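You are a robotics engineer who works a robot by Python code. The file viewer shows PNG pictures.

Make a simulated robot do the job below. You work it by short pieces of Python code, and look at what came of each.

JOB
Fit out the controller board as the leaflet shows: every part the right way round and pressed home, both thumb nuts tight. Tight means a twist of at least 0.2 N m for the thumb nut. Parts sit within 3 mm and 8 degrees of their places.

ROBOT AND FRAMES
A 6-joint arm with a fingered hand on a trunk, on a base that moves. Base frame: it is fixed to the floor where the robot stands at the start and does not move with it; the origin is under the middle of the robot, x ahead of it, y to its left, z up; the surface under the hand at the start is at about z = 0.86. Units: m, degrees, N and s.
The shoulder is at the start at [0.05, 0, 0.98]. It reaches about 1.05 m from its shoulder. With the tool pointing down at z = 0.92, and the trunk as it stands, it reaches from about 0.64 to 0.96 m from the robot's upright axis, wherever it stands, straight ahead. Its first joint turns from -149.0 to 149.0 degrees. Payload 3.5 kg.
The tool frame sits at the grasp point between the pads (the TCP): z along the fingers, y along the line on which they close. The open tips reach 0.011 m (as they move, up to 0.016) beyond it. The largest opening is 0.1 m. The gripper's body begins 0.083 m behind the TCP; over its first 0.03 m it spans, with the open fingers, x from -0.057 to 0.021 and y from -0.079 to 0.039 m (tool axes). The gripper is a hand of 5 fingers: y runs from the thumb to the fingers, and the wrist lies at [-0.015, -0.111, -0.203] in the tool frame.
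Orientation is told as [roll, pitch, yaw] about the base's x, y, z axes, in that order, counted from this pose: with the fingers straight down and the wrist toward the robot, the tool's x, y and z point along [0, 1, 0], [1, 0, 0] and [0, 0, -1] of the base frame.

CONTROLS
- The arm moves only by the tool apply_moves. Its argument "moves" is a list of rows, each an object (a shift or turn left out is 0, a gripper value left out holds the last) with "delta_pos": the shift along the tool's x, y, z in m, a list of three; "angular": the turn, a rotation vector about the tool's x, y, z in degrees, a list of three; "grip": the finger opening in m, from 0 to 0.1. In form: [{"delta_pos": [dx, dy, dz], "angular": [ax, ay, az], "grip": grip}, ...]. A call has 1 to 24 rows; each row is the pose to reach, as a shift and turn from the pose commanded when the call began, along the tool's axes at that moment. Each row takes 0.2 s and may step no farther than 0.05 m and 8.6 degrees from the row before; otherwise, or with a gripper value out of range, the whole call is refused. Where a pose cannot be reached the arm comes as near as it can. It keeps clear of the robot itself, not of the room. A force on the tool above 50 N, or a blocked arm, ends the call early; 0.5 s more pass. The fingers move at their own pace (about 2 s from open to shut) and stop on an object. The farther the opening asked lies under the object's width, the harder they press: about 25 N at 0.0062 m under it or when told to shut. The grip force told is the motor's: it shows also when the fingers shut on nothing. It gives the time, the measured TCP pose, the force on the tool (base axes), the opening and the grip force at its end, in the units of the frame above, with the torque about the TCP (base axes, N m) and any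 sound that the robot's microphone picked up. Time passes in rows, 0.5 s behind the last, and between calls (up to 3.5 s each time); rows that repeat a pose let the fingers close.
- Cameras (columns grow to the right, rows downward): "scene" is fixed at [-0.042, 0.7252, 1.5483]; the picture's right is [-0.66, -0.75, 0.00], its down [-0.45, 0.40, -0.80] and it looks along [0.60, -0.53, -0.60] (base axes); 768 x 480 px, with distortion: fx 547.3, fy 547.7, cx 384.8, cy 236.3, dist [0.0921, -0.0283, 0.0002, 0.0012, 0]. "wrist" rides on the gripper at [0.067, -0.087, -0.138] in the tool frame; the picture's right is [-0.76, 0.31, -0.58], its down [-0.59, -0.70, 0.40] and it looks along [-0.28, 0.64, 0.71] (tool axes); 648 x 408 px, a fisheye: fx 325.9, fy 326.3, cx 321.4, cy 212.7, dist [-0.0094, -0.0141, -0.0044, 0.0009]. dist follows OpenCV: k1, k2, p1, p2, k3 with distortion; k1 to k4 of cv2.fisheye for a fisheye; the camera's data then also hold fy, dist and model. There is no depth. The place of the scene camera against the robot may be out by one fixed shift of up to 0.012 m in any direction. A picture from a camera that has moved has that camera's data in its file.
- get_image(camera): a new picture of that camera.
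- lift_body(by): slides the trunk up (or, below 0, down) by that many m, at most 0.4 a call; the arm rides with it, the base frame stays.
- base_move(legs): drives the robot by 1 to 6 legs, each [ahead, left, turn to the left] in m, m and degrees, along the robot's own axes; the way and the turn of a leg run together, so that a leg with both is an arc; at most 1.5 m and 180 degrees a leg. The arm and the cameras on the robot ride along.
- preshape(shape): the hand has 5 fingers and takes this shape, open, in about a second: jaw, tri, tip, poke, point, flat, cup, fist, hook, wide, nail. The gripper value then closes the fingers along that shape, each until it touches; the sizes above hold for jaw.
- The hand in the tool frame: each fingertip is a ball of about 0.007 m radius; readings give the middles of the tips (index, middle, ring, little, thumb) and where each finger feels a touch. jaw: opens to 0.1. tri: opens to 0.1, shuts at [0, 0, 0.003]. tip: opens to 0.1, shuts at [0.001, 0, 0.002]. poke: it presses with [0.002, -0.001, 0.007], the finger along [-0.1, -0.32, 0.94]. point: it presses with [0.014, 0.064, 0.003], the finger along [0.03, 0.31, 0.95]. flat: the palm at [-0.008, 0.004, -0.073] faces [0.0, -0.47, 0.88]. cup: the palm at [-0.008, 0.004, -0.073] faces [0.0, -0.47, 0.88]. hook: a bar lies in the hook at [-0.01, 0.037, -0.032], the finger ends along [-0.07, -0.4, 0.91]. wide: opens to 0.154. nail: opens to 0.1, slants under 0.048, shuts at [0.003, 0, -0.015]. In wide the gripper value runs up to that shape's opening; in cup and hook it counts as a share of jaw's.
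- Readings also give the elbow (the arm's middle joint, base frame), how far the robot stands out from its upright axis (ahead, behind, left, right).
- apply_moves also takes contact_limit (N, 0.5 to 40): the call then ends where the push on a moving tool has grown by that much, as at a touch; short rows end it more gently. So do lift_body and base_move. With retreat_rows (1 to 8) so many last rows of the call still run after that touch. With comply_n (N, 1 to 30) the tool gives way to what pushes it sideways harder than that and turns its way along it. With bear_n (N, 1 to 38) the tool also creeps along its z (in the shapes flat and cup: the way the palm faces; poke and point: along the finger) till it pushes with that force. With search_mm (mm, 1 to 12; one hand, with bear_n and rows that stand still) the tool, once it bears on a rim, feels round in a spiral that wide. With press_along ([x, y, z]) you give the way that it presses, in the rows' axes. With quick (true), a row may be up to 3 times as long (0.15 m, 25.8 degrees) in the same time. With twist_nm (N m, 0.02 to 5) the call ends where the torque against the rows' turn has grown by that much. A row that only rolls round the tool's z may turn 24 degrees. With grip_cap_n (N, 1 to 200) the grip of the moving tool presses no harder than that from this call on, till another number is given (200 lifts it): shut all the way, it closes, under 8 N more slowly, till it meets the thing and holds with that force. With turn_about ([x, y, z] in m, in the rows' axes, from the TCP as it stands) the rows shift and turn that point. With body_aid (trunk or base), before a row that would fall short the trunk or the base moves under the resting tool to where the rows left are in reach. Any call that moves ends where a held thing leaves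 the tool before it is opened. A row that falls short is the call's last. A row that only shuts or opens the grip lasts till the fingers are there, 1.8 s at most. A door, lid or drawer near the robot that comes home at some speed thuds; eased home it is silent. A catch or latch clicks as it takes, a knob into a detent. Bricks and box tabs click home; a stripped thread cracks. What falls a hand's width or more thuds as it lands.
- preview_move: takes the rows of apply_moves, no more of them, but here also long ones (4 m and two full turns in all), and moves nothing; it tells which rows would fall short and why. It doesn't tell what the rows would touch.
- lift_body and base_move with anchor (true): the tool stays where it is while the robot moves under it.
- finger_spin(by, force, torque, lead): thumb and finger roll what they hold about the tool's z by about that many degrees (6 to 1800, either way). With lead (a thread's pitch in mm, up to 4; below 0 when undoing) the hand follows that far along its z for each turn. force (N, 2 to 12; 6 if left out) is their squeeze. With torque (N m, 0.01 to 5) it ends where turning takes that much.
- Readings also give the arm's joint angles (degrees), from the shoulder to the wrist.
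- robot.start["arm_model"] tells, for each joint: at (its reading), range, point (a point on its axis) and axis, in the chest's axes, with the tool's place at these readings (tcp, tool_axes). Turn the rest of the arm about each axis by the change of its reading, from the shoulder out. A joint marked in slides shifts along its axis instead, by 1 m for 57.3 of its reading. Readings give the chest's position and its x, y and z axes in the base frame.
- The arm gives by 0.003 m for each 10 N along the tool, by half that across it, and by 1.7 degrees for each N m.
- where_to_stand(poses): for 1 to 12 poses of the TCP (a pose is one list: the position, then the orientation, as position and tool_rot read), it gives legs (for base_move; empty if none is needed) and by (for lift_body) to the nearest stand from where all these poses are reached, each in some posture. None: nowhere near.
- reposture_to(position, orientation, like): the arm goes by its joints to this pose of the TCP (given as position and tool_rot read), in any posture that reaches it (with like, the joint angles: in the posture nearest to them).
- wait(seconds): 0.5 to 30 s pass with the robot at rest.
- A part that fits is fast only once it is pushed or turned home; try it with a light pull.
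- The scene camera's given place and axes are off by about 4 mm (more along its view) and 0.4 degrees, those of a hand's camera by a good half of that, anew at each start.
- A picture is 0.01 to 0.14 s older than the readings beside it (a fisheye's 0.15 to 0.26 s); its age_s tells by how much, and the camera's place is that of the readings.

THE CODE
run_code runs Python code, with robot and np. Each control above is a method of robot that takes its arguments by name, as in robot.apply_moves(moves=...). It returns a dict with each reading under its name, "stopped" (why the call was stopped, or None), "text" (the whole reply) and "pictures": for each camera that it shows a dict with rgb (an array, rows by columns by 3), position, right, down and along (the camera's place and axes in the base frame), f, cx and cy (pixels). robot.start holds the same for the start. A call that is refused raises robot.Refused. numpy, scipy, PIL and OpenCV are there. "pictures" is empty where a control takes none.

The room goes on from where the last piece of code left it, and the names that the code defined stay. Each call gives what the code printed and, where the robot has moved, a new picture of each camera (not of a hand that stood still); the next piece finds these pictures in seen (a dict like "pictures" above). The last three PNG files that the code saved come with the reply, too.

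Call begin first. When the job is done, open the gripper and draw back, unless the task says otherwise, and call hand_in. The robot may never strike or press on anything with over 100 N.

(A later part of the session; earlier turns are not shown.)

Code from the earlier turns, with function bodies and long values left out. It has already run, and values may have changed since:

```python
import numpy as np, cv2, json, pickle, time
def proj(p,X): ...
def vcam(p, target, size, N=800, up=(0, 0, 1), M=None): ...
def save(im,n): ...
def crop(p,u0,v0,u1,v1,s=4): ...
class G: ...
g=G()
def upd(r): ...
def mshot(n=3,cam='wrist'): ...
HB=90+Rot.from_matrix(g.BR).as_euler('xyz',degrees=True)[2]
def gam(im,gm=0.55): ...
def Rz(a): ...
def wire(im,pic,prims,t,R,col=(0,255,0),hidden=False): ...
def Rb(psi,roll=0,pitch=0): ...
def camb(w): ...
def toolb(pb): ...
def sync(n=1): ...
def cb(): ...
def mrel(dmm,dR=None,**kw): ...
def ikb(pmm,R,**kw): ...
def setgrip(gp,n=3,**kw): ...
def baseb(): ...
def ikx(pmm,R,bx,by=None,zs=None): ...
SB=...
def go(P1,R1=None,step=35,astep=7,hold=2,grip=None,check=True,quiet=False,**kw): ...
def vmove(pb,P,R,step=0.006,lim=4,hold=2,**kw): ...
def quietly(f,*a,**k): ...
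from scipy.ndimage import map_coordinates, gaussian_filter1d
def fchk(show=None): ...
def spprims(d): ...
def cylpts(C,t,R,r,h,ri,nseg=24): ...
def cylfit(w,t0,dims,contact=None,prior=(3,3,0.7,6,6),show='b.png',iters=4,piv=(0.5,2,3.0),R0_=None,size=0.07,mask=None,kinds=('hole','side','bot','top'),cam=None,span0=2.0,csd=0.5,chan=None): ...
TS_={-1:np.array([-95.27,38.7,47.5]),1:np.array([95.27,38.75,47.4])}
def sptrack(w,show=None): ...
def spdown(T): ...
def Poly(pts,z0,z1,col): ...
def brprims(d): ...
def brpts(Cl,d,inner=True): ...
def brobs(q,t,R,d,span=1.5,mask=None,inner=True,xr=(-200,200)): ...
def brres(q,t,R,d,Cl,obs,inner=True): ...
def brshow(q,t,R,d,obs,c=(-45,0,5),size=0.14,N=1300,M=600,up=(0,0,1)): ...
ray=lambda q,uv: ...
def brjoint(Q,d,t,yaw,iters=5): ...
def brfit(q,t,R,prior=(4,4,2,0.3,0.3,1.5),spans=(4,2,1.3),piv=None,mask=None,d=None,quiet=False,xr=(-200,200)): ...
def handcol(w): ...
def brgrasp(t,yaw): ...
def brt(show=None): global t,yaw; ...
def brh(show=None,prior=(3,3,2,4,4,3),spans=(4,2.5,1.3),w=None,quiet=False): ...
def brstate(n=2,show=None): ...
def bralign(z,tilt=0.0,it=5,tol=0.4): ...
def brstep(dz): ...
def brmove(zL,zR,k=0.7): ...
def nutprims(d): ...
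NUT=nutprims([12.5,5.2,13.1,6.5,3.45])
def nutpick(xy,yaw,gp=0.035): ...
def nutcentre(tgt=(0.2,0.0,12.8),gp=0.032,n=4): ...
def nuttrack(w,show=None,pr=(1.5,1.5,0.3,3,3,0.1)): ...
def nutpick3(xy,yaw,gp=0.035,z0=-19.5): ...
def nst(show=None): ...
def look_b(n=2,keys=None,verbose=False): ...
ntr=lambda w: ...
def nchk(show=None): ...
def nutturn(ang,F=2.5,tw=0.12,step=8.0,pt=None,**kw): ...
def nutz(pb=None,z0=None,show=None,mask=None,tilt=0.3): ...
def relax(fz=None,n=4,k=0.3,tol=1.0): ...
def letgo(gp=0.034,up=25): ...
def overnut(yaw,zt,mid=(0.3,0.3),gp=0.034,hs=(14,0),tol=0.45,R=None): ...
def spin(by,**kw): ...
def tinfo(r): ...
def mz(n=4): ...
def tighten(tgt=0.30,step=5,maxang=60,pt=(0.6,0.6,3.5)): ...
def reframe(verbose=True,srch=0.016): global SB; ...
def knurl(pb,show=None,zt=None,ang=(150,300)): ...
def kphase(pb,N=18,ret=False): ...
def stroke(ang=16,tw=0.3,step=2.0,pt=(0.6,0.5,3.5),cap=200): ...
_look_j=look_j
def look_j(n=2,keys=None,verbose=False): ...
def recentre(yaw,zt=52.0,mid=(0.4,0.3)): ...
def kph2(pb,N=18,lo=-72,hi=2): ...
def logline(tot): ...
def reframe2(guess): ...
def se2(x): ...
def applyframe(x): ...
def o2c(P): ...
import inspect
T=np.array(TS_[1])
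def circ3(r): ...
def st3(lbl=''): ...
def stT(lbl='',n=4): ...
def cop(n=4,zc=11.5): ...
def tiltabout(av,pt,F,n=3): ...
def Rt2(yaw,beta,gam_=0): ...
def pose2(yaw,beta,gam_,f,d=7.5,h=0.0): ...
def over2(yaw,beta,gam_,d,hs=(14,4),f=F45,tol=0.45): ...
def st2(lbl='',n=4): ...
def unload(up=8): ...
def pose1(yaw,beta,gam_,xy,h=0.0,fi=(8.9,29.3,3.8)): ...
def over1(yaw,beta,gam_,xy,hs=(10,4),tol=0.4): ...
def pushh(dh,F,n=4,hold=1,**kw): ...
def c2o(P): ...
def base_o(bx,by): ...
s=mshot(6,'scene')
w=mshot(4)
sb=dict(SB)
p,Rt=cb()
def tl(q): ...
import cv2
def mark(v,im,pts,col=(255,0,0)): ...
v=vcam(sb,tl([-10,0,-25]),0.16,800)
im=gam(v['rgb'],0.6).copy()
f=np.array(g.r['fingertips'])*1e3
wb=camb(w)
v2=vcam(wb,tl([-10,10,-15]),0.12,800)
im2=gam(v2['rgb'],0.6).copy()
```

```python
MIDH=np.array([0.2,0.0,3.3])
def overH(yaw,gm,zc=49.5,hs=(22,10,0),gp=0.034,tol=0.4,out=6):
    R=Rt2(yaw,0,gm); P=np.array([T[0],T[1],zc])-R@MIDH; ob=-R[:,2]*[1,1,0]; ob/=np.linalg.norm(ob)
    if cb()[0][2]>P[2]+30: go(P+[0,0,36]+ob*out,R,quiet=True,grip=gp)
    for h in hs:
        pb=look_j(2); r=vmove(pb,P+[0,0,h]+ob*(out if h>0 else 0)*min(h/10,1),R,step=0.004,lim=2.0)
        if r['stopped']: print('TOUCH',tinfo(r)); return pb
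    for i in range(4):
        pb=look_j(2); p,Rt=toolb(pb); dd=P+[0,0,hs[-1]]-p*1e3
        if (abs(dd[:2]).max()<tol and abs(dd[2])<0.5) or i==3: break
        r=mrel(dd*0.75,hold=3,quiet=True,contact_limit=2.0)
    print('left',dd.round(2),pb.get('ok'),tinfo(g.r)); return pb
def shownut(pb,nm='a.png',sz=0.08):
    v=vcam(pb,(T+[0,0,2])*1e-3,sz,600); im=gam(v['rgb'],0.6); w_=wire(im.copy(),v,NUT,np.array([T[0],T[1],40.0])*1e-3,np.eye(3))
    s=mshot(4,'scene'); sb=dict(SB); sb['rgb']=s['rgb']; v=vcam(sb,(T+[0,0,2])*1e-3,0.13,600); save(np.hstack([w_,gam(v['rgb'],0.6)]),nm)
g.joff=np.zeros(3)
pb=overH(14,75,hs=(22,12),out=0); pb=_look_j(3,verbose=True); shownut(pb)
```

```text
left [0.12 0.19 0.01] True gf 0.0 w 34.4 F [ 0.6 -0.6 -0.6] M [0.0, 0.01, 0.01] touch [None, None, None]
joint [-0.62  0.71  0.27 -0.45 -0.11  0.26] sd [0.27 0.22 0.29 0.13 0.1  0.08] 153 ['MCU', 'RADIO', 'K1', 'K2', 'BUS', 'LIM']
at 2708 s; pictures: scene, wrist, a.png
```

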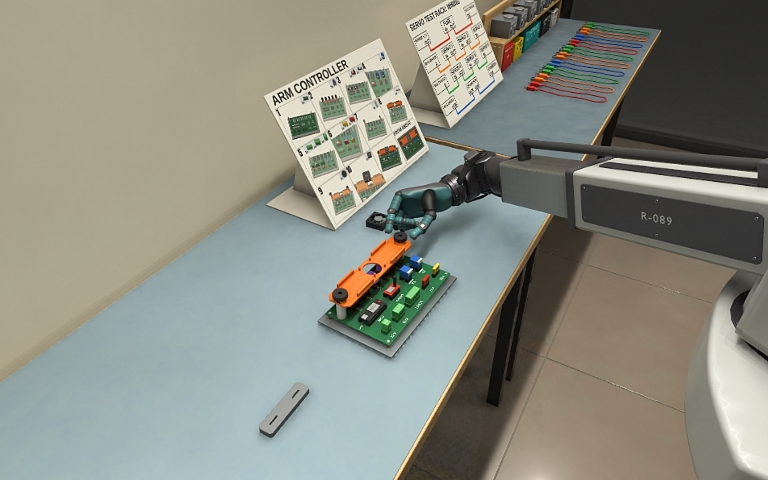

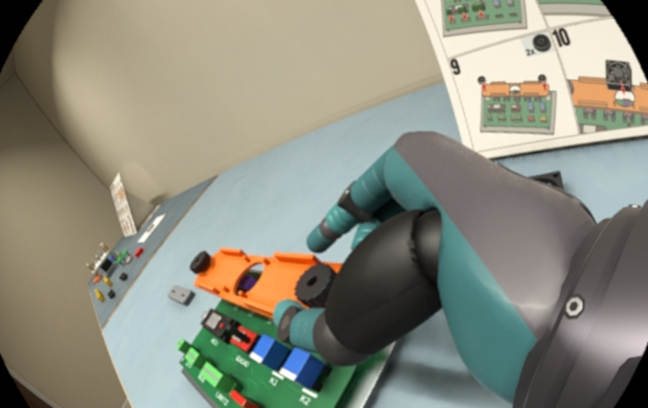

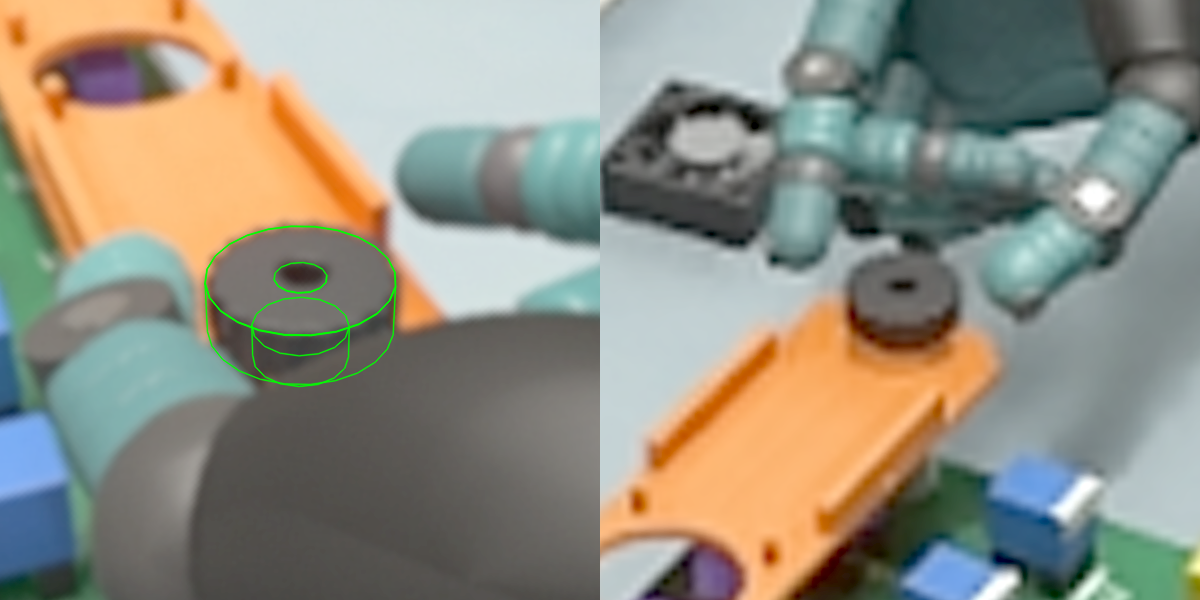

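```python
def stH(lbl='',n=4,ph=True):
    M=[];F=[];tc=[]
    for i in range(n):
        r=upd(robot.wait(seconds=0.5)); M.append(r['ft_torque']); F.append(r['mean force']); tc.append([[np.nan]*3 if a is None else np.array(a)*1e3 for a in np.array(r.get('touch',[None]*5),dtype=object)[[0,4,1]]])
    f=np.array(r['fingertips'])[[0,4]]*1e3; pb=_look_j(2); p,Rt=toolb(pb); N=np.array([T[0],T[1],49.3]); th=Rt.T@(N-p*1e3)
    F=np.mean(F,0)@g.BR; M=np.mean(M,0)@g.BR; Mn=M-np.cross((N-p*1e3)*1e-3,F)
    yw=np.degrees(np.arctan2(-Rt[0,1],Rt[1,1])); h=lambda q:Rz(-yw)@(p*1e3+Rt@q-N)
    import warnings
    with warnings.catch_warnings():
        warnings.simplefilter('ignore'); tm=np.nanmean(np.array(tc,float),0)
    print(lbl,'yaw %.1f TWIST %.3f'%(yw,Mn[2]),'F',F.round(1),'gf %.0f w %.1f'%(r['grasp_force'],r['width']*1e3),'nut',th.round(1),'ph',kph3(pb) if ph else '',pb.get('ok'))
    print('    balls',[h(q).round(1).tolist() for q in f],'touch',[None if np.isnan(q[0]) else h(q).round(1).tolist() for q in tm])
    g.pbl=pb
    return dict(M=Mn[2],th=th,F=F,yaw=yw,balls=np.array([h(q) for q in f]),touch=[None if np.isnan(q[0]) else h(q) for q in tm],gf=r['grasp_force'])
def kph3(pb,N=18,half=50):
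    """knurl phase from the far top edge against the orange plate"""
    C=pb['position']*1e3; a0=np.arctan2(C[1]-T[1],C[0]-T[0])+np.pi; im=pb['rgb'].astype(float)
    a=a0+np.radians(np.arange(-half,half,1.0)); pr=0
    for r in (12.1,12.5,12.9):
        X=np.c_[T[0]+r*np.cos(a),T[1]+r*np.sin(a),np.full(len(a),52.9)]; U=proj(pb,X*1e-3); pr=pr+map_coordinates(im@np.array([1,0,-0.5]),[U[:,1],U[:,0]],order=3)
    pr=pr-gaussian_filter1d(pr,10,mode='nearest'); wv=np.hanning(len(a))**0.5; c=-(pr*wv*np.exp(1j*N*a)).sum()
    return float(round(np.degrees(np.angle(c))/N%(360/N),1)),round(abs(c))
pb=overH(14,75,hs=(5,0),out=0); s_=stH('open'); shownut(g.pbl)
```

```text
left [-0.6   0.32 -0.83] True gf 0.0 w 34.4 F [ 0.4 -0.5  0.5] M [0.0, -0.02, -0.02] touch [None, None, None]
open yaw 14.2 TWIST -0.003 F [-0.  -0.1  0.1] gf 0 w 34.4 nut [-0.5 -0.3  3.8] ph (7.9, 635) True
    balls [[-0.9, 24.8, 0.0], [0.1, -24.9, 0.7]] touch [None, None, None]
at 2716 s; pictures: scene, wrist, a.png
```

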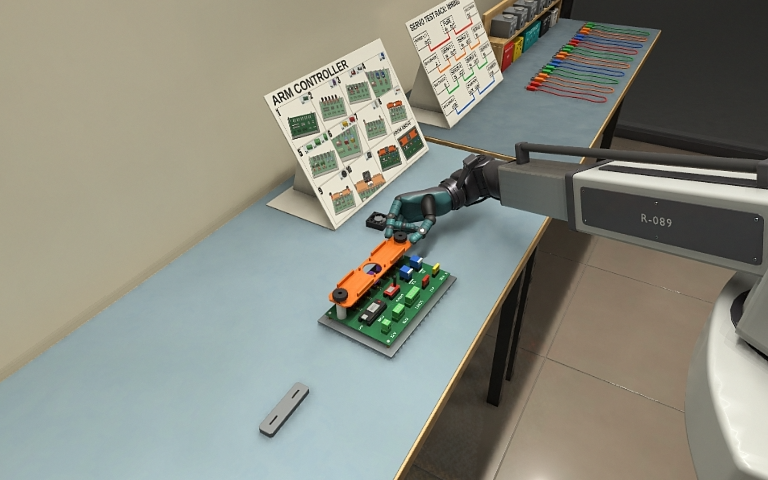

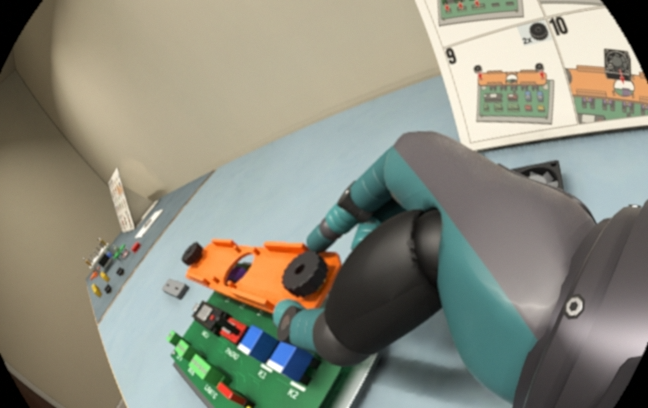

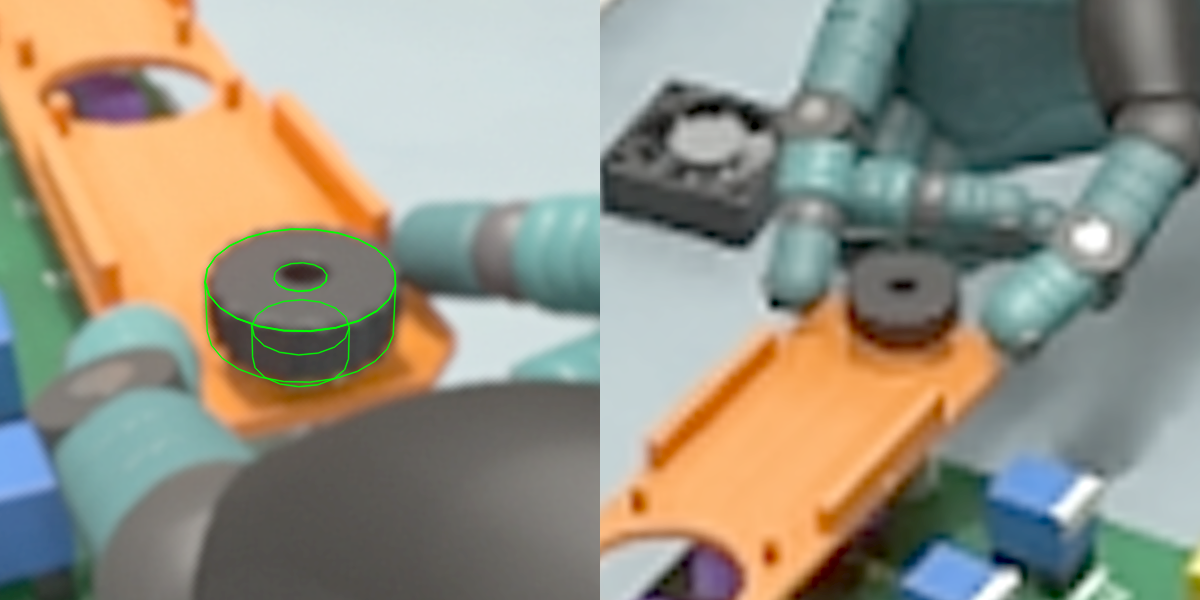

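```python
def ease(n=3,k=0.2,tol=1.0):
    for i in range(n):
        r=upd(robot.wait(seconds=0.8)); F=np.array(r['mean force'])@g.BR
        if abs(F).max()<tol: break
        quietly(mrel,np.clip(F*k*[1,1,1.3],-1.0,1.0),hold=1,quiet=True)
    return F
r=setgrip(0.0,8,grip_cap_n=4); s_=stH('cap4',2); print(ease())
r=setgrip(0.0,4,grip_cap_n=10); s_=stH('cap10',2); print(ease()); xx=reframe(srch=0.004)
```

```text
cap4 yaw 14.2 TWIST -0.001 F [-0.6 -0.5 -0.2] gf 4 w 25.4 nut [-0.3 -0.3  3.3] ph (9.4, 463) True
    balls [[0.3, 18.0, 0.7], [0.1, -18.6, -0.6]] touch [[-0.1, 12.9, 1.2], [1.5, -10.9, 0.5], None]
[-0.7421 -0.3102 -0.32  ]
cap10 yaw 14.2 TWIST -0.002 F [ 0.1 -0.6  0. ] gf 10 w 22.7 nut [-0.2 -0.2  3.4] ph (9.8, 581) True
    balls [[0.4, 17.4, 1.7], [0.8, -16.7, 1.8]] touch [[-0.1, 13.5, 1.2], [-0.1, -10.8, 1.2], None]
[-0.0128 -0.6717  0.14  ]
board moved [ 0.01 -0.   -0.01] n 12 res 0.15
at 2723 s; pictures: scene, wrist
```

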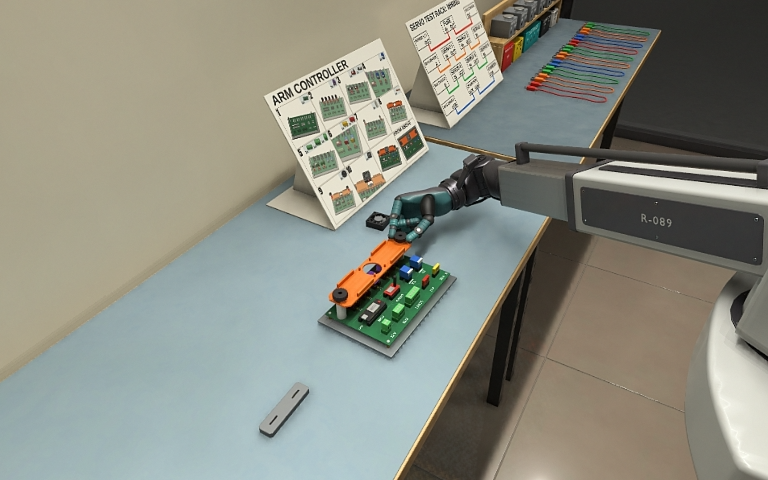

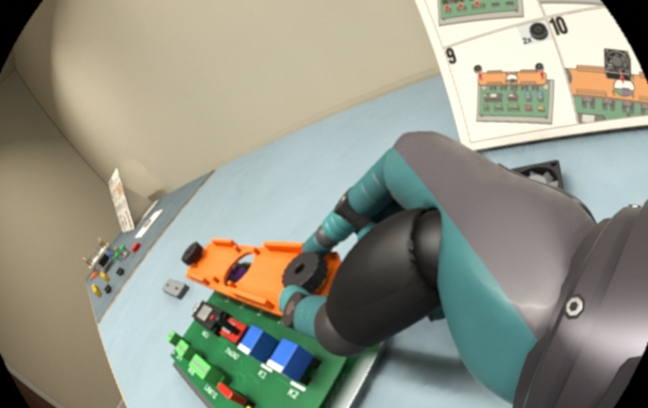

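```python
r=setgrip(0.0,2,grip_cap_n=3); r=setgrip(0.032,4)
r=quietly(mrel,[0,0.3,-1.2],hold=3,quiet=True,contact_limit=2); print(tinfo(r))
r=setgrip(0.0,8,grip_cap_n=4); print(ease())
r=setgrip(0.0,4,grip_cap_n=10); s_=stH('cap10',2); print(ease())
r=setgrip(0.0,4,grip_cap_n=17); s_=stH('cap17',2); print(ease()); xx=reframe(srch=0.004)
```

```text
gf 0.0 w 34.1 F [ 0.8 -0.4  0.3] M [0.02, -0.04, 0.03] touch [None, None, None]
[0.8529 0.8504 0.55  ]
cap10 yaw 14.2 TWIST 0.002 F [-0.  2. -0.] gf 10 w 10.3 nut [ 0.9 -1.5  4. ] ph (7.8, 383) True
    balls [[1.7, 13.1, 0.1], [0.9, -13.4, -0.4]] touch [[1.1, 12.5, 0.2], [1.4, -11.3, -0.5], None]
[ 0.0146  0.1621 -0.15  ]
cap17 yaw 14.2 TWIST 0.043 F [0.  0.8 0.6] gf 17 w 9.9 nut [ 0.6 -1.2  4.4] ph (9.1, 600) True
    balls [[2.0, 12.8, 0.4], [1.6, -12.4, 0.8]] touch [[1.3, 13.2, 0.9], [1.5, -10.9, -0.3], None]
[0.6246 0.52   0.78  ]
board moved [-0.04 -0.13 -0.07] n 13 res 0.15
at 2740 s; pictures: scene, wrist
```

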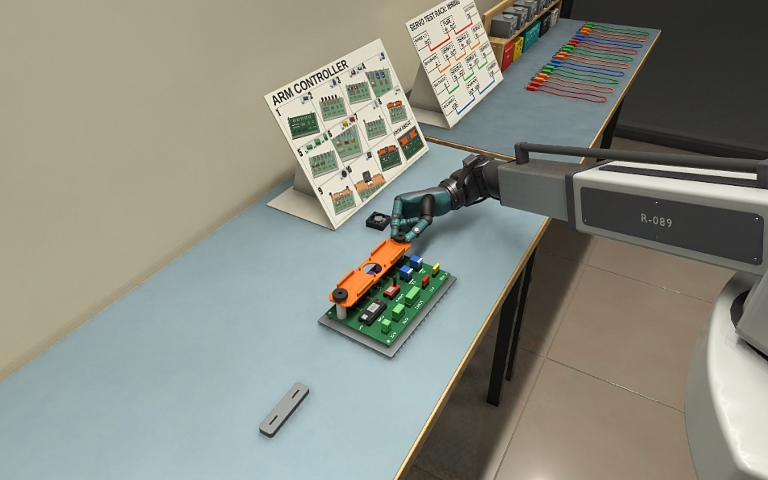

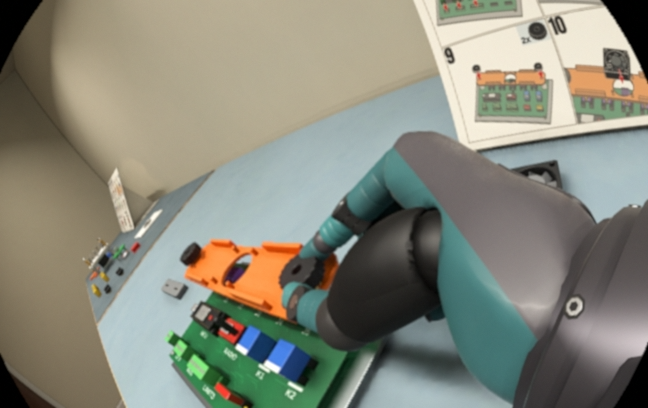

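```python
print(g.r['text']); pb=_look_j(4); shownut(pb,sz=0.07)
```

```text
time_s: 2739.6
position: [0.5587, 0.1621, 0.9289]
tool_rot: [74.8, -0.1, 29.6]
wrist_force: [-0.4, 0.4, 0.2]
mean force: [0.67, -0.46, 0.78]
ft_torque: [0.01, 0.03, 0.0]
width: 0.0103
grasp_force: 17.3
shape: tip
fingertips: [[0.0006, 0.0116, 0.0023], [-0.0085, -0.0157, -0.0495], [-0.0228, -0.0181, -0.056], [-0.0316, -0.017, -0.0623], [0.0009, -0.0136, 0.0027]]
touch: [[0.0004, 0.012, 0.0028], -, -, -, [-0.0003, -0.0113, 0.0027]]
joint angles: [32.2, 69.1, 0.0, 9.3, 77.0, -90.2, -30.8]
elbow: [0.4722, -0.0445, 1.0016]
trunk travel left (down, up): [-0.691, 0.019]
robot x, y, heading: [-0.0705, 0.0532, 19.0]
stands out: [0.686, 0.331, 0.31, 0.37]
chest position: [-0.0704, 0.0555, 1.1958]
chest axes: [[0.946, 0.3243, 0.0007], [-0.3243, 0.946, 0.0], [-0.0007, -0.0002, 1.0]]
stops so far: 1, the hardest at 54 N
at 2740 s; pictures: a.png
```

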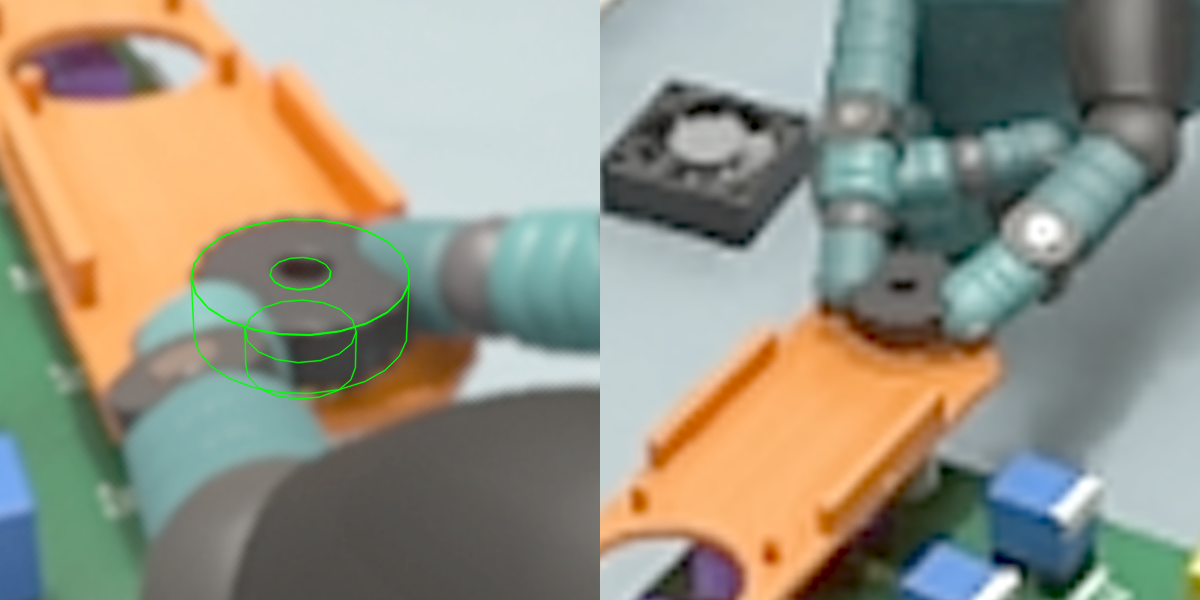

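```python
for cap in (10,5,3):
    r=setgrip(0.0,3,grip_cap_n=cap); print(cap,tinfo(r))
r=setgrip(0.032,6); print(tinfo(r)); s_=stH('open',2)
d=np.r_[(Rz(s_['yaw'])@np.r_[-s_['balls'].mean(0)[:2],0])[:2],0.6-s_['balls'].mean(0)[2]]; print(d)
r=quietly(mrel,d*0.8,hold=3,quiet=True,contact_limit=2); print(tinfo(r))
r=setgrip(0.0,8,grip_cap_n=4); print(tinfo(r))
for i in range(3): r=upd(robot.wait(seconds=1.0)); print(tinfo(r))
```

```text
10 gf 10.6 w 8.5 F [0.3 2.3 0.7] M [-0.03, 0.04, 0.02] touch [[1.8, 10.9, 1.6], None, [-0.5, -13.7, 3.4]]
5 gf 5.2 w 10.3 F [5.3 3.5 3.1] M [0.17, -0.02, -0.37] touch [None, None, None]
3 gf 3.1 w 10.5 F [5.7 3.8 4.1] M [0.05, 0.02, -0.11] touch [None, None, None]
gf 0.1 w 28.1 F [ 0.4 -0.1 -0.2] M [0.03, -0.02, -0.02] touch [None, None, None]
open yaw 14.2 TWIST 0.010 F [-0.  -0.   0.2] gf 0 w 28.1 nut [ 0.9 -2.1  6.3] ph (9.2, 510) True
    balls [[2.3, 25.1, 0.1], [3.4, -22.0, 0.6]] touch [None, None, None]
[-2.4114 -2.1622  0.2443]
gf 0.0 w 28.1 F [-0.3  0.3  0.2] M [0.0, 0.0, -0.01] touch [None, None, None]
gf 4.4 w 19.5 F [-1.   2.5  0.1] M [-0.04, -0.02, -0.04] touch [[0.1, 12.4, 3.5], None, [0.2, -11.4, 3.3]]
gf 4.1 w 19.5 F [-1.7  2.1 -1. ] M [-0.01, -0.01, 0.0] touch [[-0.4, 12.5, 3.1], None, [-0.2, -12.1, 3.1]]
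gf 4.3 w 19.5 F [-1.   2.6  0.2] M [-0.02, 0.02, 0.01] touch [[0.0, 12.2, 2.3], None, [-0.2, -11.7, 2.0]]
gf 3.9 w 19.5 F [-0.7  2.8  0.1] M [0.02, 0.01, 0.0] touch [[-0.1, 12.6, 3.0], None, [-0.1, -12.1, 3.1]]
at 2754 s; pictures: scene, wrist
```

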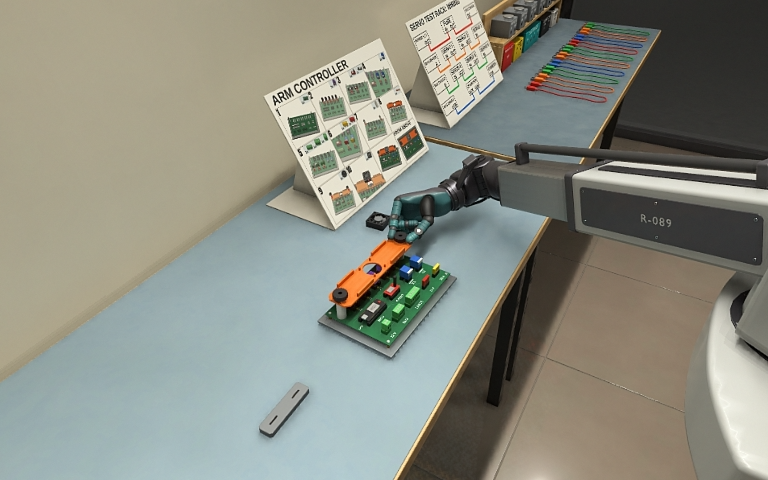

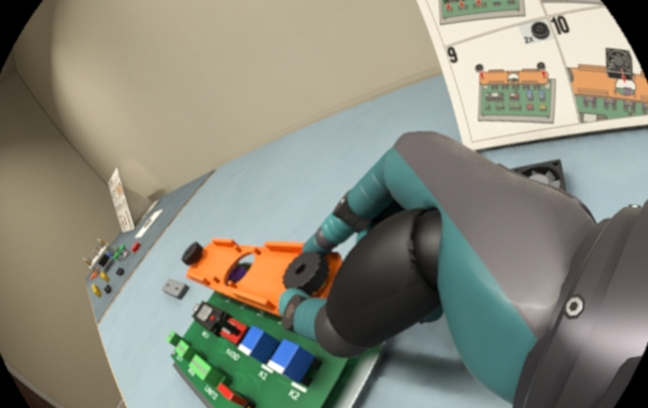

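```python
xx=reframe(srch=0.006); s_=stH('cap4',2); shownut(g.pbl,sz=0.07); print(g.r['fingertips'])
```

```text
board moved [-0.11 -0.18 -0.08] n 13 res 0.15
cap4 yaw 14.2 TWIST -0.021 F [-0.9  2.3 -0.1] gf 4 w 19.5 nut [-0.2 -1.   1.6] ph (9.2, 633) True
    balls [[-1.7, 17.7, -0.5], [-0.8, -17.1, 0.8]] touch [[-1.2, 13.0, -0.6], [-1.2, -11.1, -0.2], None]
[[-0.0001, 0.0167, 0.0034], [-0.0079, -0.0148, -0.0436], [-0.0229, -0.0192, -0.0505], [-0.0324, -0.0171, -0.0577], [0.0007, -0.0181, 0.0022]]
at 2755 s; pictures: scene, wrist, a.png
```

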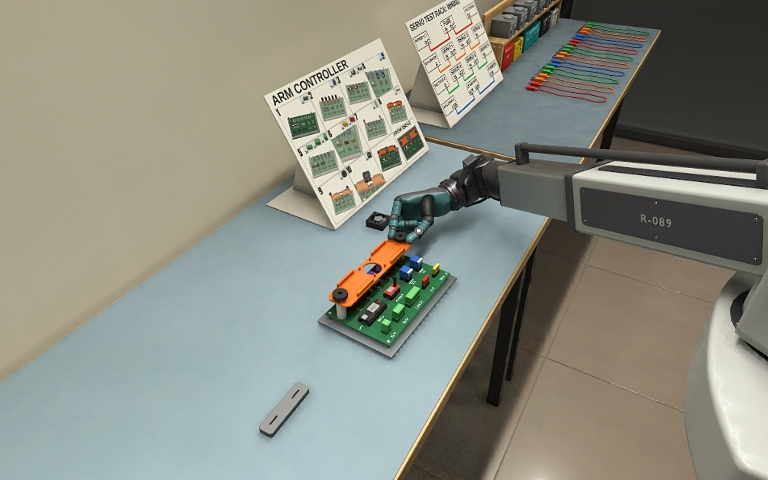

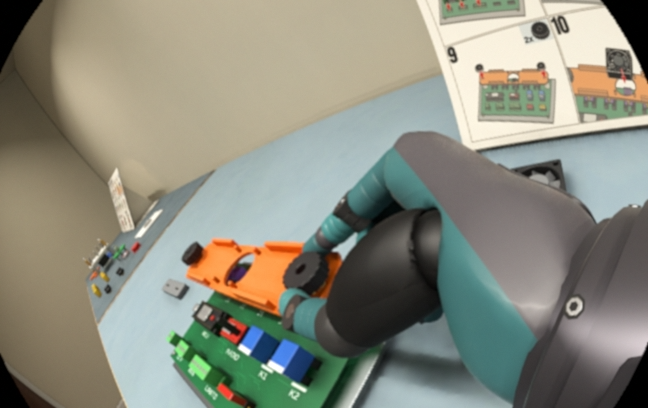

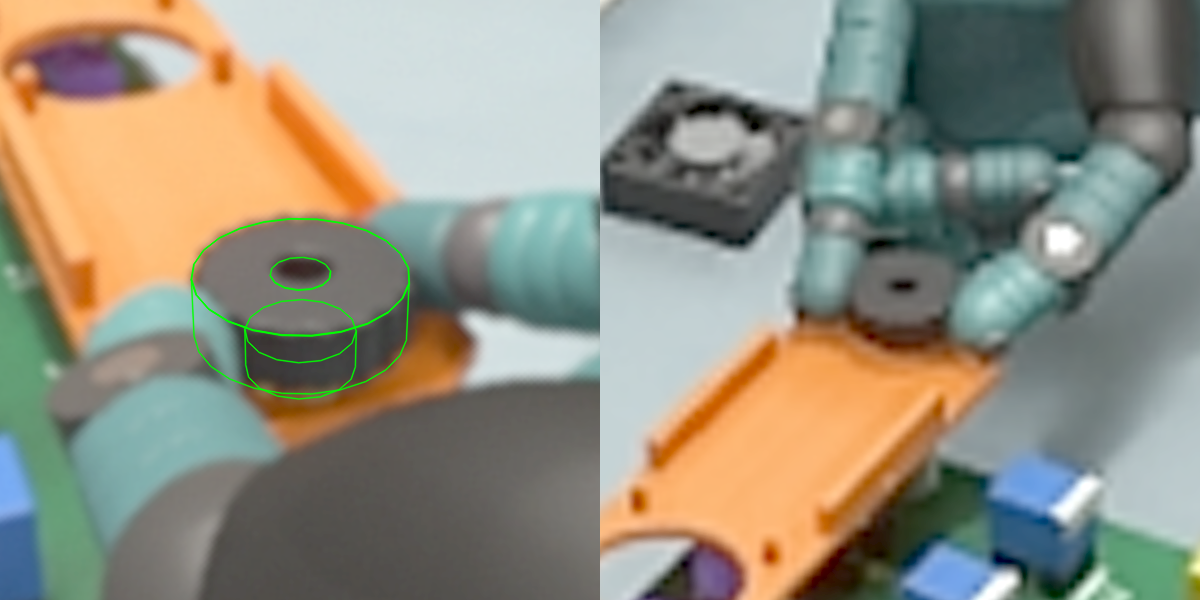

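```python
def gap(r): f=np.array(r['fingertips'])*1e3; return np.linalg.norm(f[0]-f[4])
print(ease(2))
for cap in (7,10,13,16):
    r=setgrip(0.0,4,grip_cap_n=cap); r=upd(robot.wait(seconds=0.8)); print(cap,'gap %.1f'%gap(r),tinfo(r),(np.array(r['mean force'])@g.BR).round(1))
    if gap(r)<29 or np.abs(r['mean force']).max()>3.5: break
```

```text
[-0.8497  2.2553 -0.13  ]
7 gap 34.5 gf 6.9 w 18.4 F [0.7 1.4 0. ] M [-0.01, 0.03, -0.02] touch [[1.5, 11.2, 2.3], None, [0.3, -13.0, 3.4]] [ 0.9  1.6 -0.2]
10 gap 33.3 gf 10.3 w 20.2 F [1.1 0.4 0.2] M [-0.02, 0.03, 0.0] touch [[-0.2, 12.3, 2.6], None, [0.6, -12.9, 3.0]] [0.4 0.5 0. ]
13 gap 33.3 gf 13.0 w 22.3 F [-0.   0.7 -0.4] M [0.04, -0.01, -0.01] touch [[0.6, 11.2, 3.0], None, [-0.1, -13.0, 3.4]] [0.1 0.7 0.1]
16 gap 33.3 gf 15.9 w 22.4 F [-2.1  0.6 -1.1] M [0.0, 0.03, 0.01] touch [[1.0, 11.1, 2.5], None, [0.6, -13.1, 2.9]] [-1.6  0.4 -0.1]
at 2765 s; pictures: scene, wrist
```

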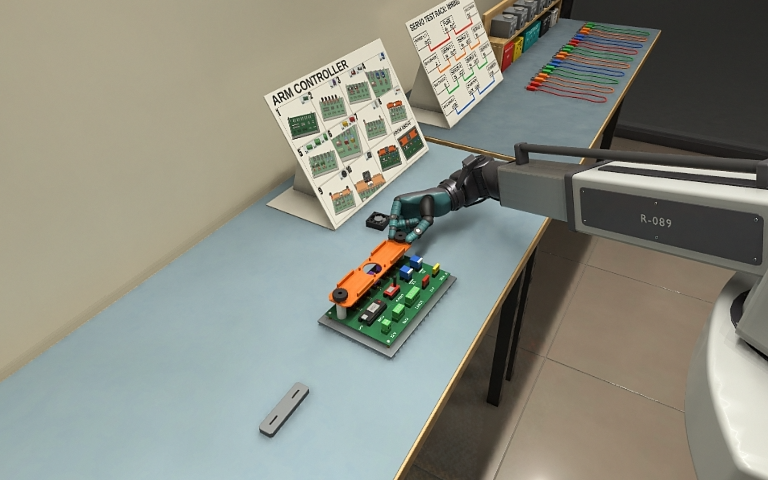

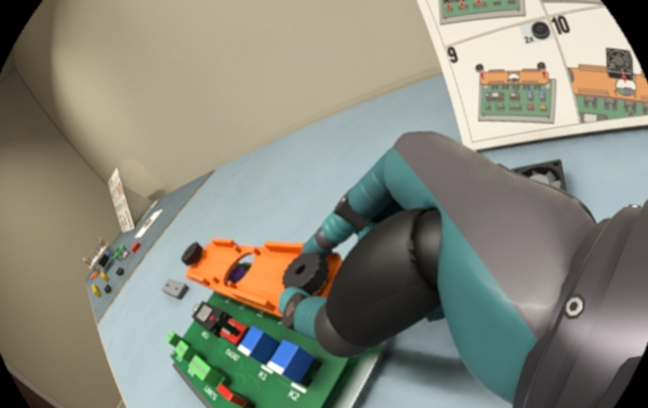

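```python
for cap in (19,22,26):
    r=setgrip(0.0,4,grip_cap_n=cap); r=upd(robot.wait(seconds=0.8)); print(cap,'gap %.1f'%gap(r),tinfo(r),(np.array(r['mean force'])@g.BR).round(1))
    if gap(r)<29 or np.abs(r['mean force']).max()>4.5: break
    if np.abs(r['mean force']).max()>2: print(ease(1))
s_=stH('full',3)
```

```text
19 gap 33.3 gf 19.1 w 14.9 F [-1.1  2.6 -0.2] M [-0.03, 0.04, 0.02] touch [[0.8, 11.6, 3.4], None, [0.9, -12.5, 3.1]] [-1.4  2.2 -0.2]
22 gap 31.7 gf 21.9 w 14.8 F [-0.1  1.3  0. ] M [0.01, 0.01, -0.02] touch [[1.1, 11.0, 2.8], None, [0.1, -13.1, 2.9]] [-1.1  1.4 -0.1]
26 gap 31.7 gf 25.2 w 13.9 F [-1.6  1.  -0.4] M [0.01, 0.02, 0.0] touch [[0.6, 10.5, 2.1], None, [-0.8, -12.8, 3.5]] [-1.2  1.1  0.2]
full yaw 14.2 TWIST -0.003 F [-1.3  1.  -0.2] gf 25 w 13.8 nut [-0.2 -1.4  1.6] ph (9.5, 634) True
    balls [[-1.9, 16.6, 0.5], [-2.1, -15.1, -0.6]] touch [[-1.6, 12.9, 0.5], [-1.6, -11.5, -0.1], None]
at 2771 s; pictures: scene, wrist
```

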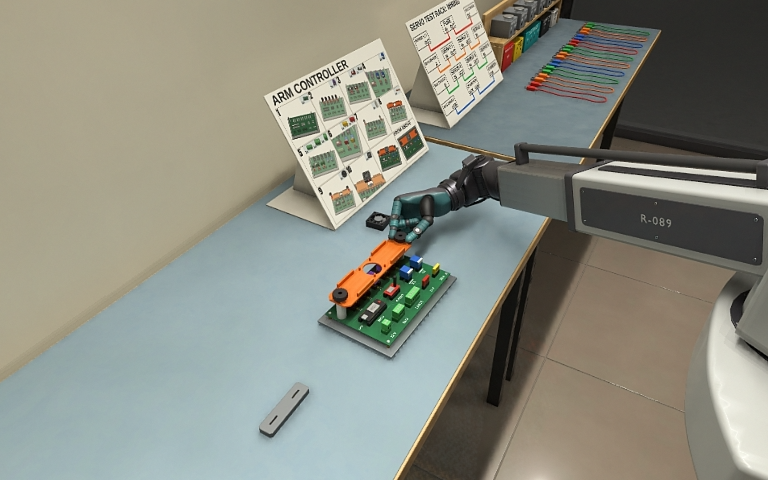

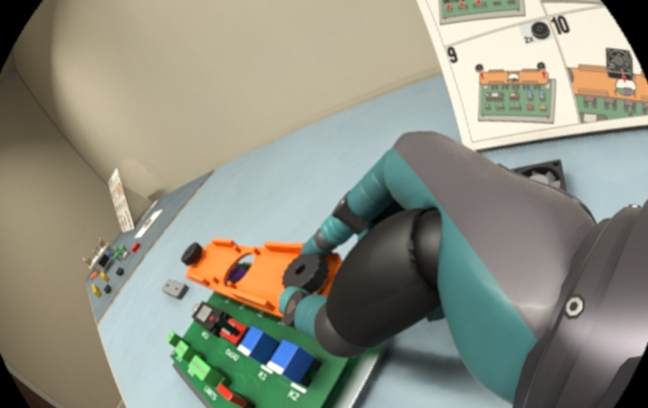

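```python
def turnH(ang,th,tw=0.25):
    Rt=cb()[1]; a=Rt.T@np.array([0,0,-1.0]); n=max(2,int(np.ceil(abs(ang)/0.8)))
    rows=[dict(delta_pos=[0,0,0],angular=(a*ang*(i+1)/n).tolist()) for i in range(n)]; rows.append(dict(rows[-1]))
    r=upd(robot.apply_moves(moves=rows,turn_about=(np.array(th)*1e-3).tolist(),twist_nm=tw)); keep=dict(r)
    hs=[l for l in r['text'].split('\n') if l.startswith('heard')]
    if r['stopped'] or hs: print('!!',r['stopped'],hs)
    sync(1); keep['hs']=hs; return keep
def stepsH(n,ang=2.0,tgt=0.28,ymin=-18):
    global s_
    for k in range(n):
        r=turnH(ang,s_['th']); s_=stH(n=4)
        bad=[]
        if r['hs'] or r['stopped']: bad.append('event')
        if s_['M']>tgt: bad.append('target')
        if abs(s_['F']).max()>4.5: bad.append('force')
        if any(t is None for t in s_['touch'][:2]): bad.append('no touch')
        elif max(abs(t[2]) for t in s_['touch'][:2])>2.8 or max(abs(t[0]) for t in s_['touch'][:2])>6.5: bad.append('drift')
        if s_['yaw']<ymin: bad.append('end')
        if bad: print('STOP',bad); return bad
        if abs(s_['F']).max()>1.8: print('   ease',ease(2).round(1))
stepsH(4); xx=reframe(srch=0.004)
```

```text
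yaw 12.5 TWIST 0.033 F [ 0.2  1.4 -0.1] gf 25 w 13.7 nut [-0.  -1.1  1. ] ph (10.9, 694) True
    balls [[-2.4, 16.3, 0.3], [-2.6, -15.4, -0.9]] touch [[-2.3, 12.9, 0.2], [-2.1, -10.8, -0.5], None]
 yaw 10.2 TWIST 0.139 F [-2.2 -0.5  0.2] gf 26 w 13.7 nut [-0.3 -0.9  1.7] ph (10.9, 493) True
    balls [[-1.9, 16.1, 0.7], [-2.1, -15.6, -0.5]] touch [[-0.6, 12.8, 1.4], [-1.6, -11.0, 0.2], None]
   ease [ 0.3 -0.8  0. ]
 yaw 8.6 TWIST 0.171 F [0.  0.7 0. ] gf 25 w 14.5 nut [-0.5 -0.4  1.2] ph (10.6, 293) True
    balls [[-2.1, 16.6, 0.5], [-0.7, -16.1, 0.4]] touch [[-0.6, 12.3, 1.5], [-1.5, -11.6, 0.5], None]
 yaw 6.7 TWIST 0.223 F [ 0.4  0.4 -0. ] gf 25 w 14.6 nut [-0.4 -0.4  1.2] ph (11.7, 335) True
    balls [[-2.1, 16.6, 0.5], [-0.7, -16.1, 0.3]] touch [[-0.0, 12.6, 1.2], [-2.1, -11.5, -0.3], None]
board moved [-0.09 -0.2  -0.09] n 13 res 0.15
at 2785 s; pictures: scene, wrist
```

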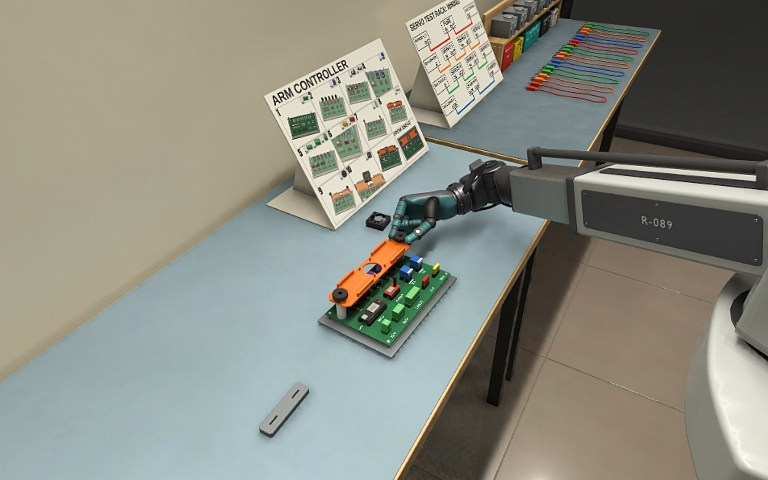

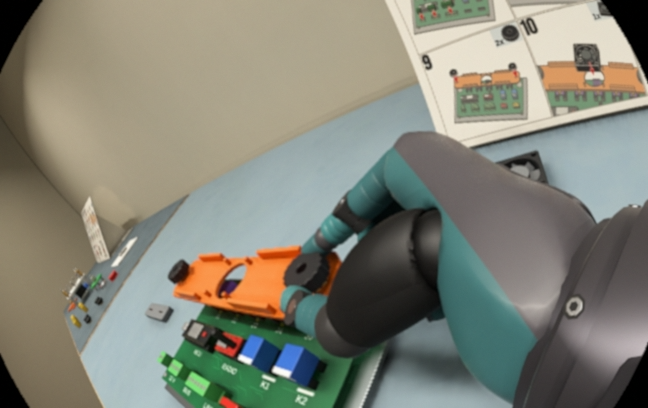

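```python
stepsH(5,tgt=0.29); xx=reframe(srch=0.004)
```

```text
yaw 4.9 TWIST 0.295 F [0.1 0.4 0.2] gf 25 w 14.9 nut [-0.4 -0.5  1.2] ph (10.5, 347) True
    balls [[-2.3, 16.6, 1.0], [-1.4, -16.3, 0.2]] touch [[1.1, 12.5, 1.7], [-1.9, -11.5, 0.1], None]
STOP ['target']
board moved [-0.09 -0.2  -0.1 ] n 13 res 0.15
at 2788 s; pictures: scene, wrist
```

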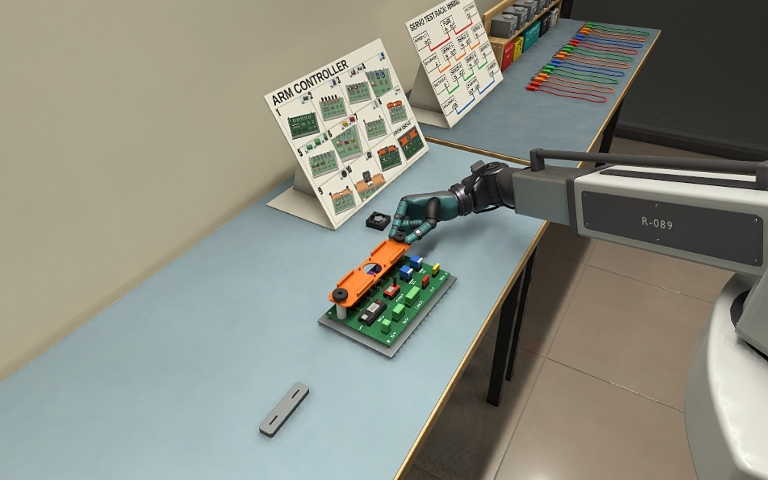

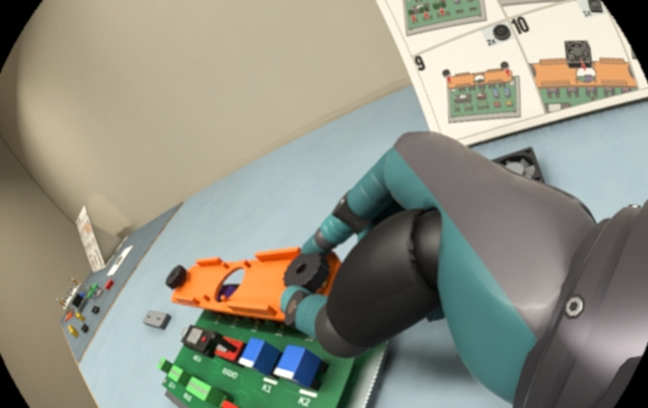

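```python
s_=stH('hold',8)
r=turnH(-4,s_['th'],tw=0.5); s_=stH('back',3)
if s_['M']>0.08: r=turnH(-min(4,s_['M']/0.035-0.8),s_['th'],tw=0.5); s_=stH('back',3)
for cap in (18,11,6):
    r=setgrip(0.0,3,grip_cap_n=cap); print(cap,'gap %.1f'%gap(r),tinfo(r))
r=setgrip(0.033,6); print(tinfo(r)); s_=stH('open',2); xx=reframe(srch=0.004)
```

```text
hold yaw 4.9 TWIST 0.301 F [ 0.3  0.6 -0. ] gf 25 w 14.9 nut [-0.3 -0.5  1.3] ph (11.1, 268) True
    balls [[-1.6, 15.8, 1.2], [-1.3, -16.3, 0.1]] touch [[0.7, 12.4, 1.2], [-2.4, -11.4, 0.8], None]
back yaw 8.3 TWIST 0.175 F [1.2 0.2 0. ] gf 25 w 14.7 nut [ 0.1 -1.1  1. ] ph (11.1, 249) True
    balls [[-1.7, 16.4, 0.8], [-1.3, -15.8, 1.1]] touch [[-0.3, 12.9, 0.6], [-2.8, -11.3, 1.0], None]
back yaw 11.9 TWIST 0.015 F [ 1.3  1.1 -0.2] gf 25 w 13.5 nut [-0.2 -1.5  1.5] ph (9.3, 620) True
    balls [[-2.3, 15.5, 0.1], [-1.9, -16.6, 1.3]] touch [[-1.4, 12.3, 0.6], [-2.0, -11.6, 0.7], None]
18 gap 33.4 gf 18.2 w 16.0 F [ 1.3  0.5 -0.2] M [0.01, -0.05, 0.01] touch [[0.9, 11.1, 3.3], None, [1.7, -12.8, 3.7]]
11 gap 33.5 gf 10.5 w 16.7 F [ 0.8  2.1 -0.5] M [0.0, 0.0, 0.03] touch [[0.6, 11.5, 2.9], None, [-0.4, -13.3, 3.4]]
6 gap 34.8 gf 6.3 w 17.4 F [-0.2  2.  -0.1] M [-0.01, 0.0, -0.02] touch [[1.1, 11.2, 3.0], None, [0.3, -13.1, 2.8]]
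gf 0.0 w 34.8 F [ 0.2 -0.2 -0.1] M [-0.06, 0.0, 0.02] touch [None, None, None]
open yaw 11.9 TWIST 0.010 F [-0.1  0.1 -0.2] gf 0 w 34.8 nut [-1.  -1.   1.6] ph (10.3, 640) True
    balls [[-3.1, 25.1, 0.2], [-1.4, -22.7, 0.5]] touch [None, None, None]
board moved [-0.09 -0.2  -0.11] n 13 res 0.15
at 2804 s; pictures: scene, wrist
```

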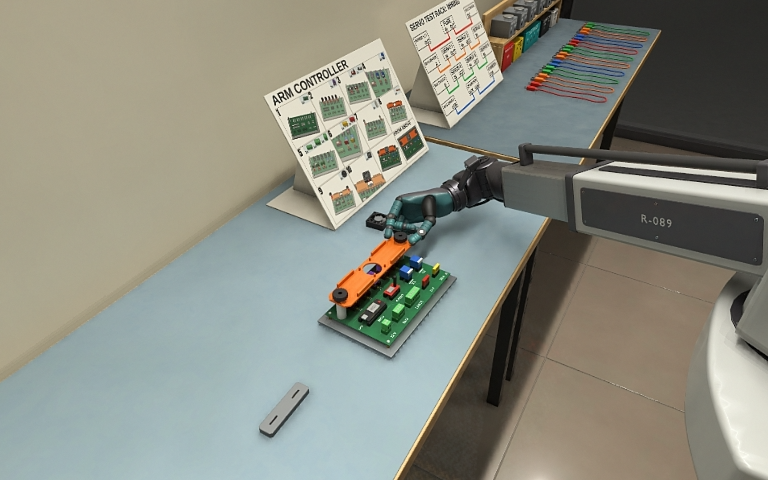

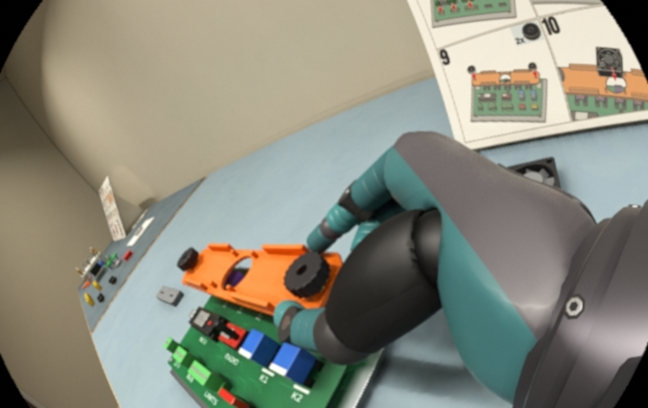

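```python
r=mrel([3,0.7,20],step=0.004,contact_limit=2.5,quiet=True); print(r['stopped']); assert not r['stopped']
sync(1); applyframe(xx)
go(cb()[0]+[10,0,60],quiet=True)
go(np.array([60.,20,150]),Rt2(5,0,25),quiet=True)
T=np.array(TS_[-1]); g.joff=np.zeros(3)
for y in (14,4,-6):
    R=Rt2(y,0,-68); P=np.array([T[0],T[1],49.3])-R@MIDH; print(y,ikb(P,R),'cam',(P+R@[67,-87,-138]).round(0),'wrist',(P+R@[-15,-111,-203]).round(0))
for al in (25,0,-20,-40,-68):
    Pp=np.array([60+(25-al)/93*(-160),30,150]); print(al,ikb(Pp,Rt2(5,0,al)))
```

```text
None
board off its start by [-10.3   9.2] mm, -3.2 deg
Traceback (most recent call last):
  File "code374", line 4, in <module>
    go(np.array([60.,20,150]),Rt2(5,0,25),quiet=True)
    ~~^^^^^^^^^^^^^^^^^^^^^^^^^^^^^^^^^^^^^^^^^^^^^^^
RuntimeError: out of reach {'yaw': -20.1, 'el': 1.2, 'L': 0.484, 'bend': 65.3, 'ok': False}
at 2807 s; pictures: scene, wrist
```

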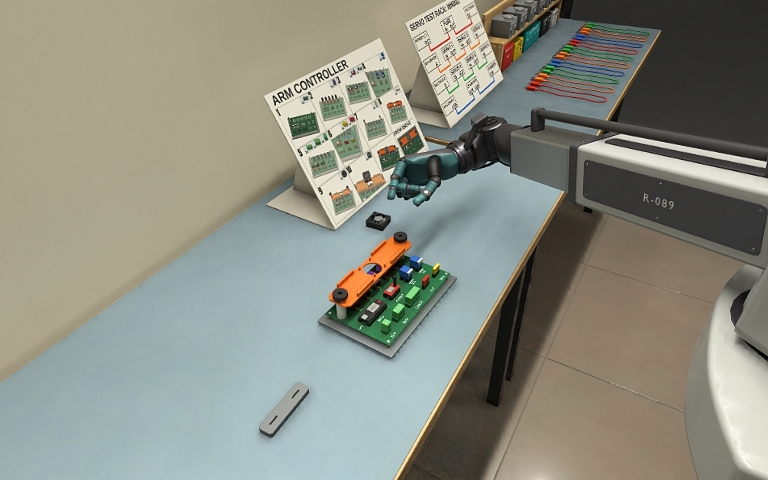

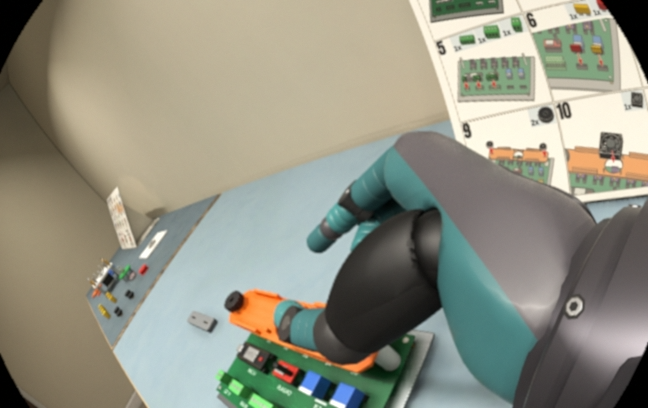

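```python
T=np.array(TS_[-1]); g.joff=np.zeros(3)
for y in (14,4,-6):
    R=Rt2(y,0,-68); P=np.array([T[0],T[1],49.3])-R@MIDH; print(y,ikb(P,R),'cam',(P+R@[67,-87,-138]).round(0),'wrist',(P+R@[-15,-111,-203]).round(0))
way=[(np.array([50.,85,150]),Rt2(8,0,35)),(np.array([-20.,90,150]),Rt2(8,0,0)),(np.array([-70.,80,140]),Rt2(8,0,-35)),(np.array([-100.,45,110]),Rt2(10,0,-68))]
for P,R in way: print(ikb(P,R))
if all(ikb(P,R)['ok'] for P,R in way):
    for P,R in way: go(P,R,quiet=True)
print(cb()[0],g.r['joint angles'])
```

```text
14 {'yaw': 29.5, 'el': -19.0, 'L': 0.542, 'bend': 65.7, 'ok': True} cam [-226.  -83.   40.] wrist [-248. -114.  141.]
4 {'yaw': 29.9, 'el': -17.8, 'L': 0.578, 'bend': 75.7, 'ok': True} cam [-245.  -59.   40.] wrist [-273.  -85.  141.]
-6 {'yaw': 29.7, 'el': -16.7, 'L': 0.614, 'bend': 85.0, 'ok': True} cam [-260.  -32.   40.] wrist [-291.  -52.  141.]
{'yaw': -20.2, 'el': -1.0, 'L': 0.563, 'bend': 68.7, 'ok': True}
{'yaw': -1.3, 'el': 3.9, 'L': 0.529, 'bend': 57.1, 'ok': True}
{'yaw': 17.1, 'el': -0.2, 'L': 0.535, 'bend': 60.6, 'ok': True}
{'yaw': 29.5, 'el': -12.4, 'L': 0.547, 'bend': 71.0, 'ok': True}
[-100.   45.  110.] [-29.5, 77.8, 0.0, 3.7, -75.5, -70.6, 20.8]
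at 2814 s; pictures: scene, wrist
```

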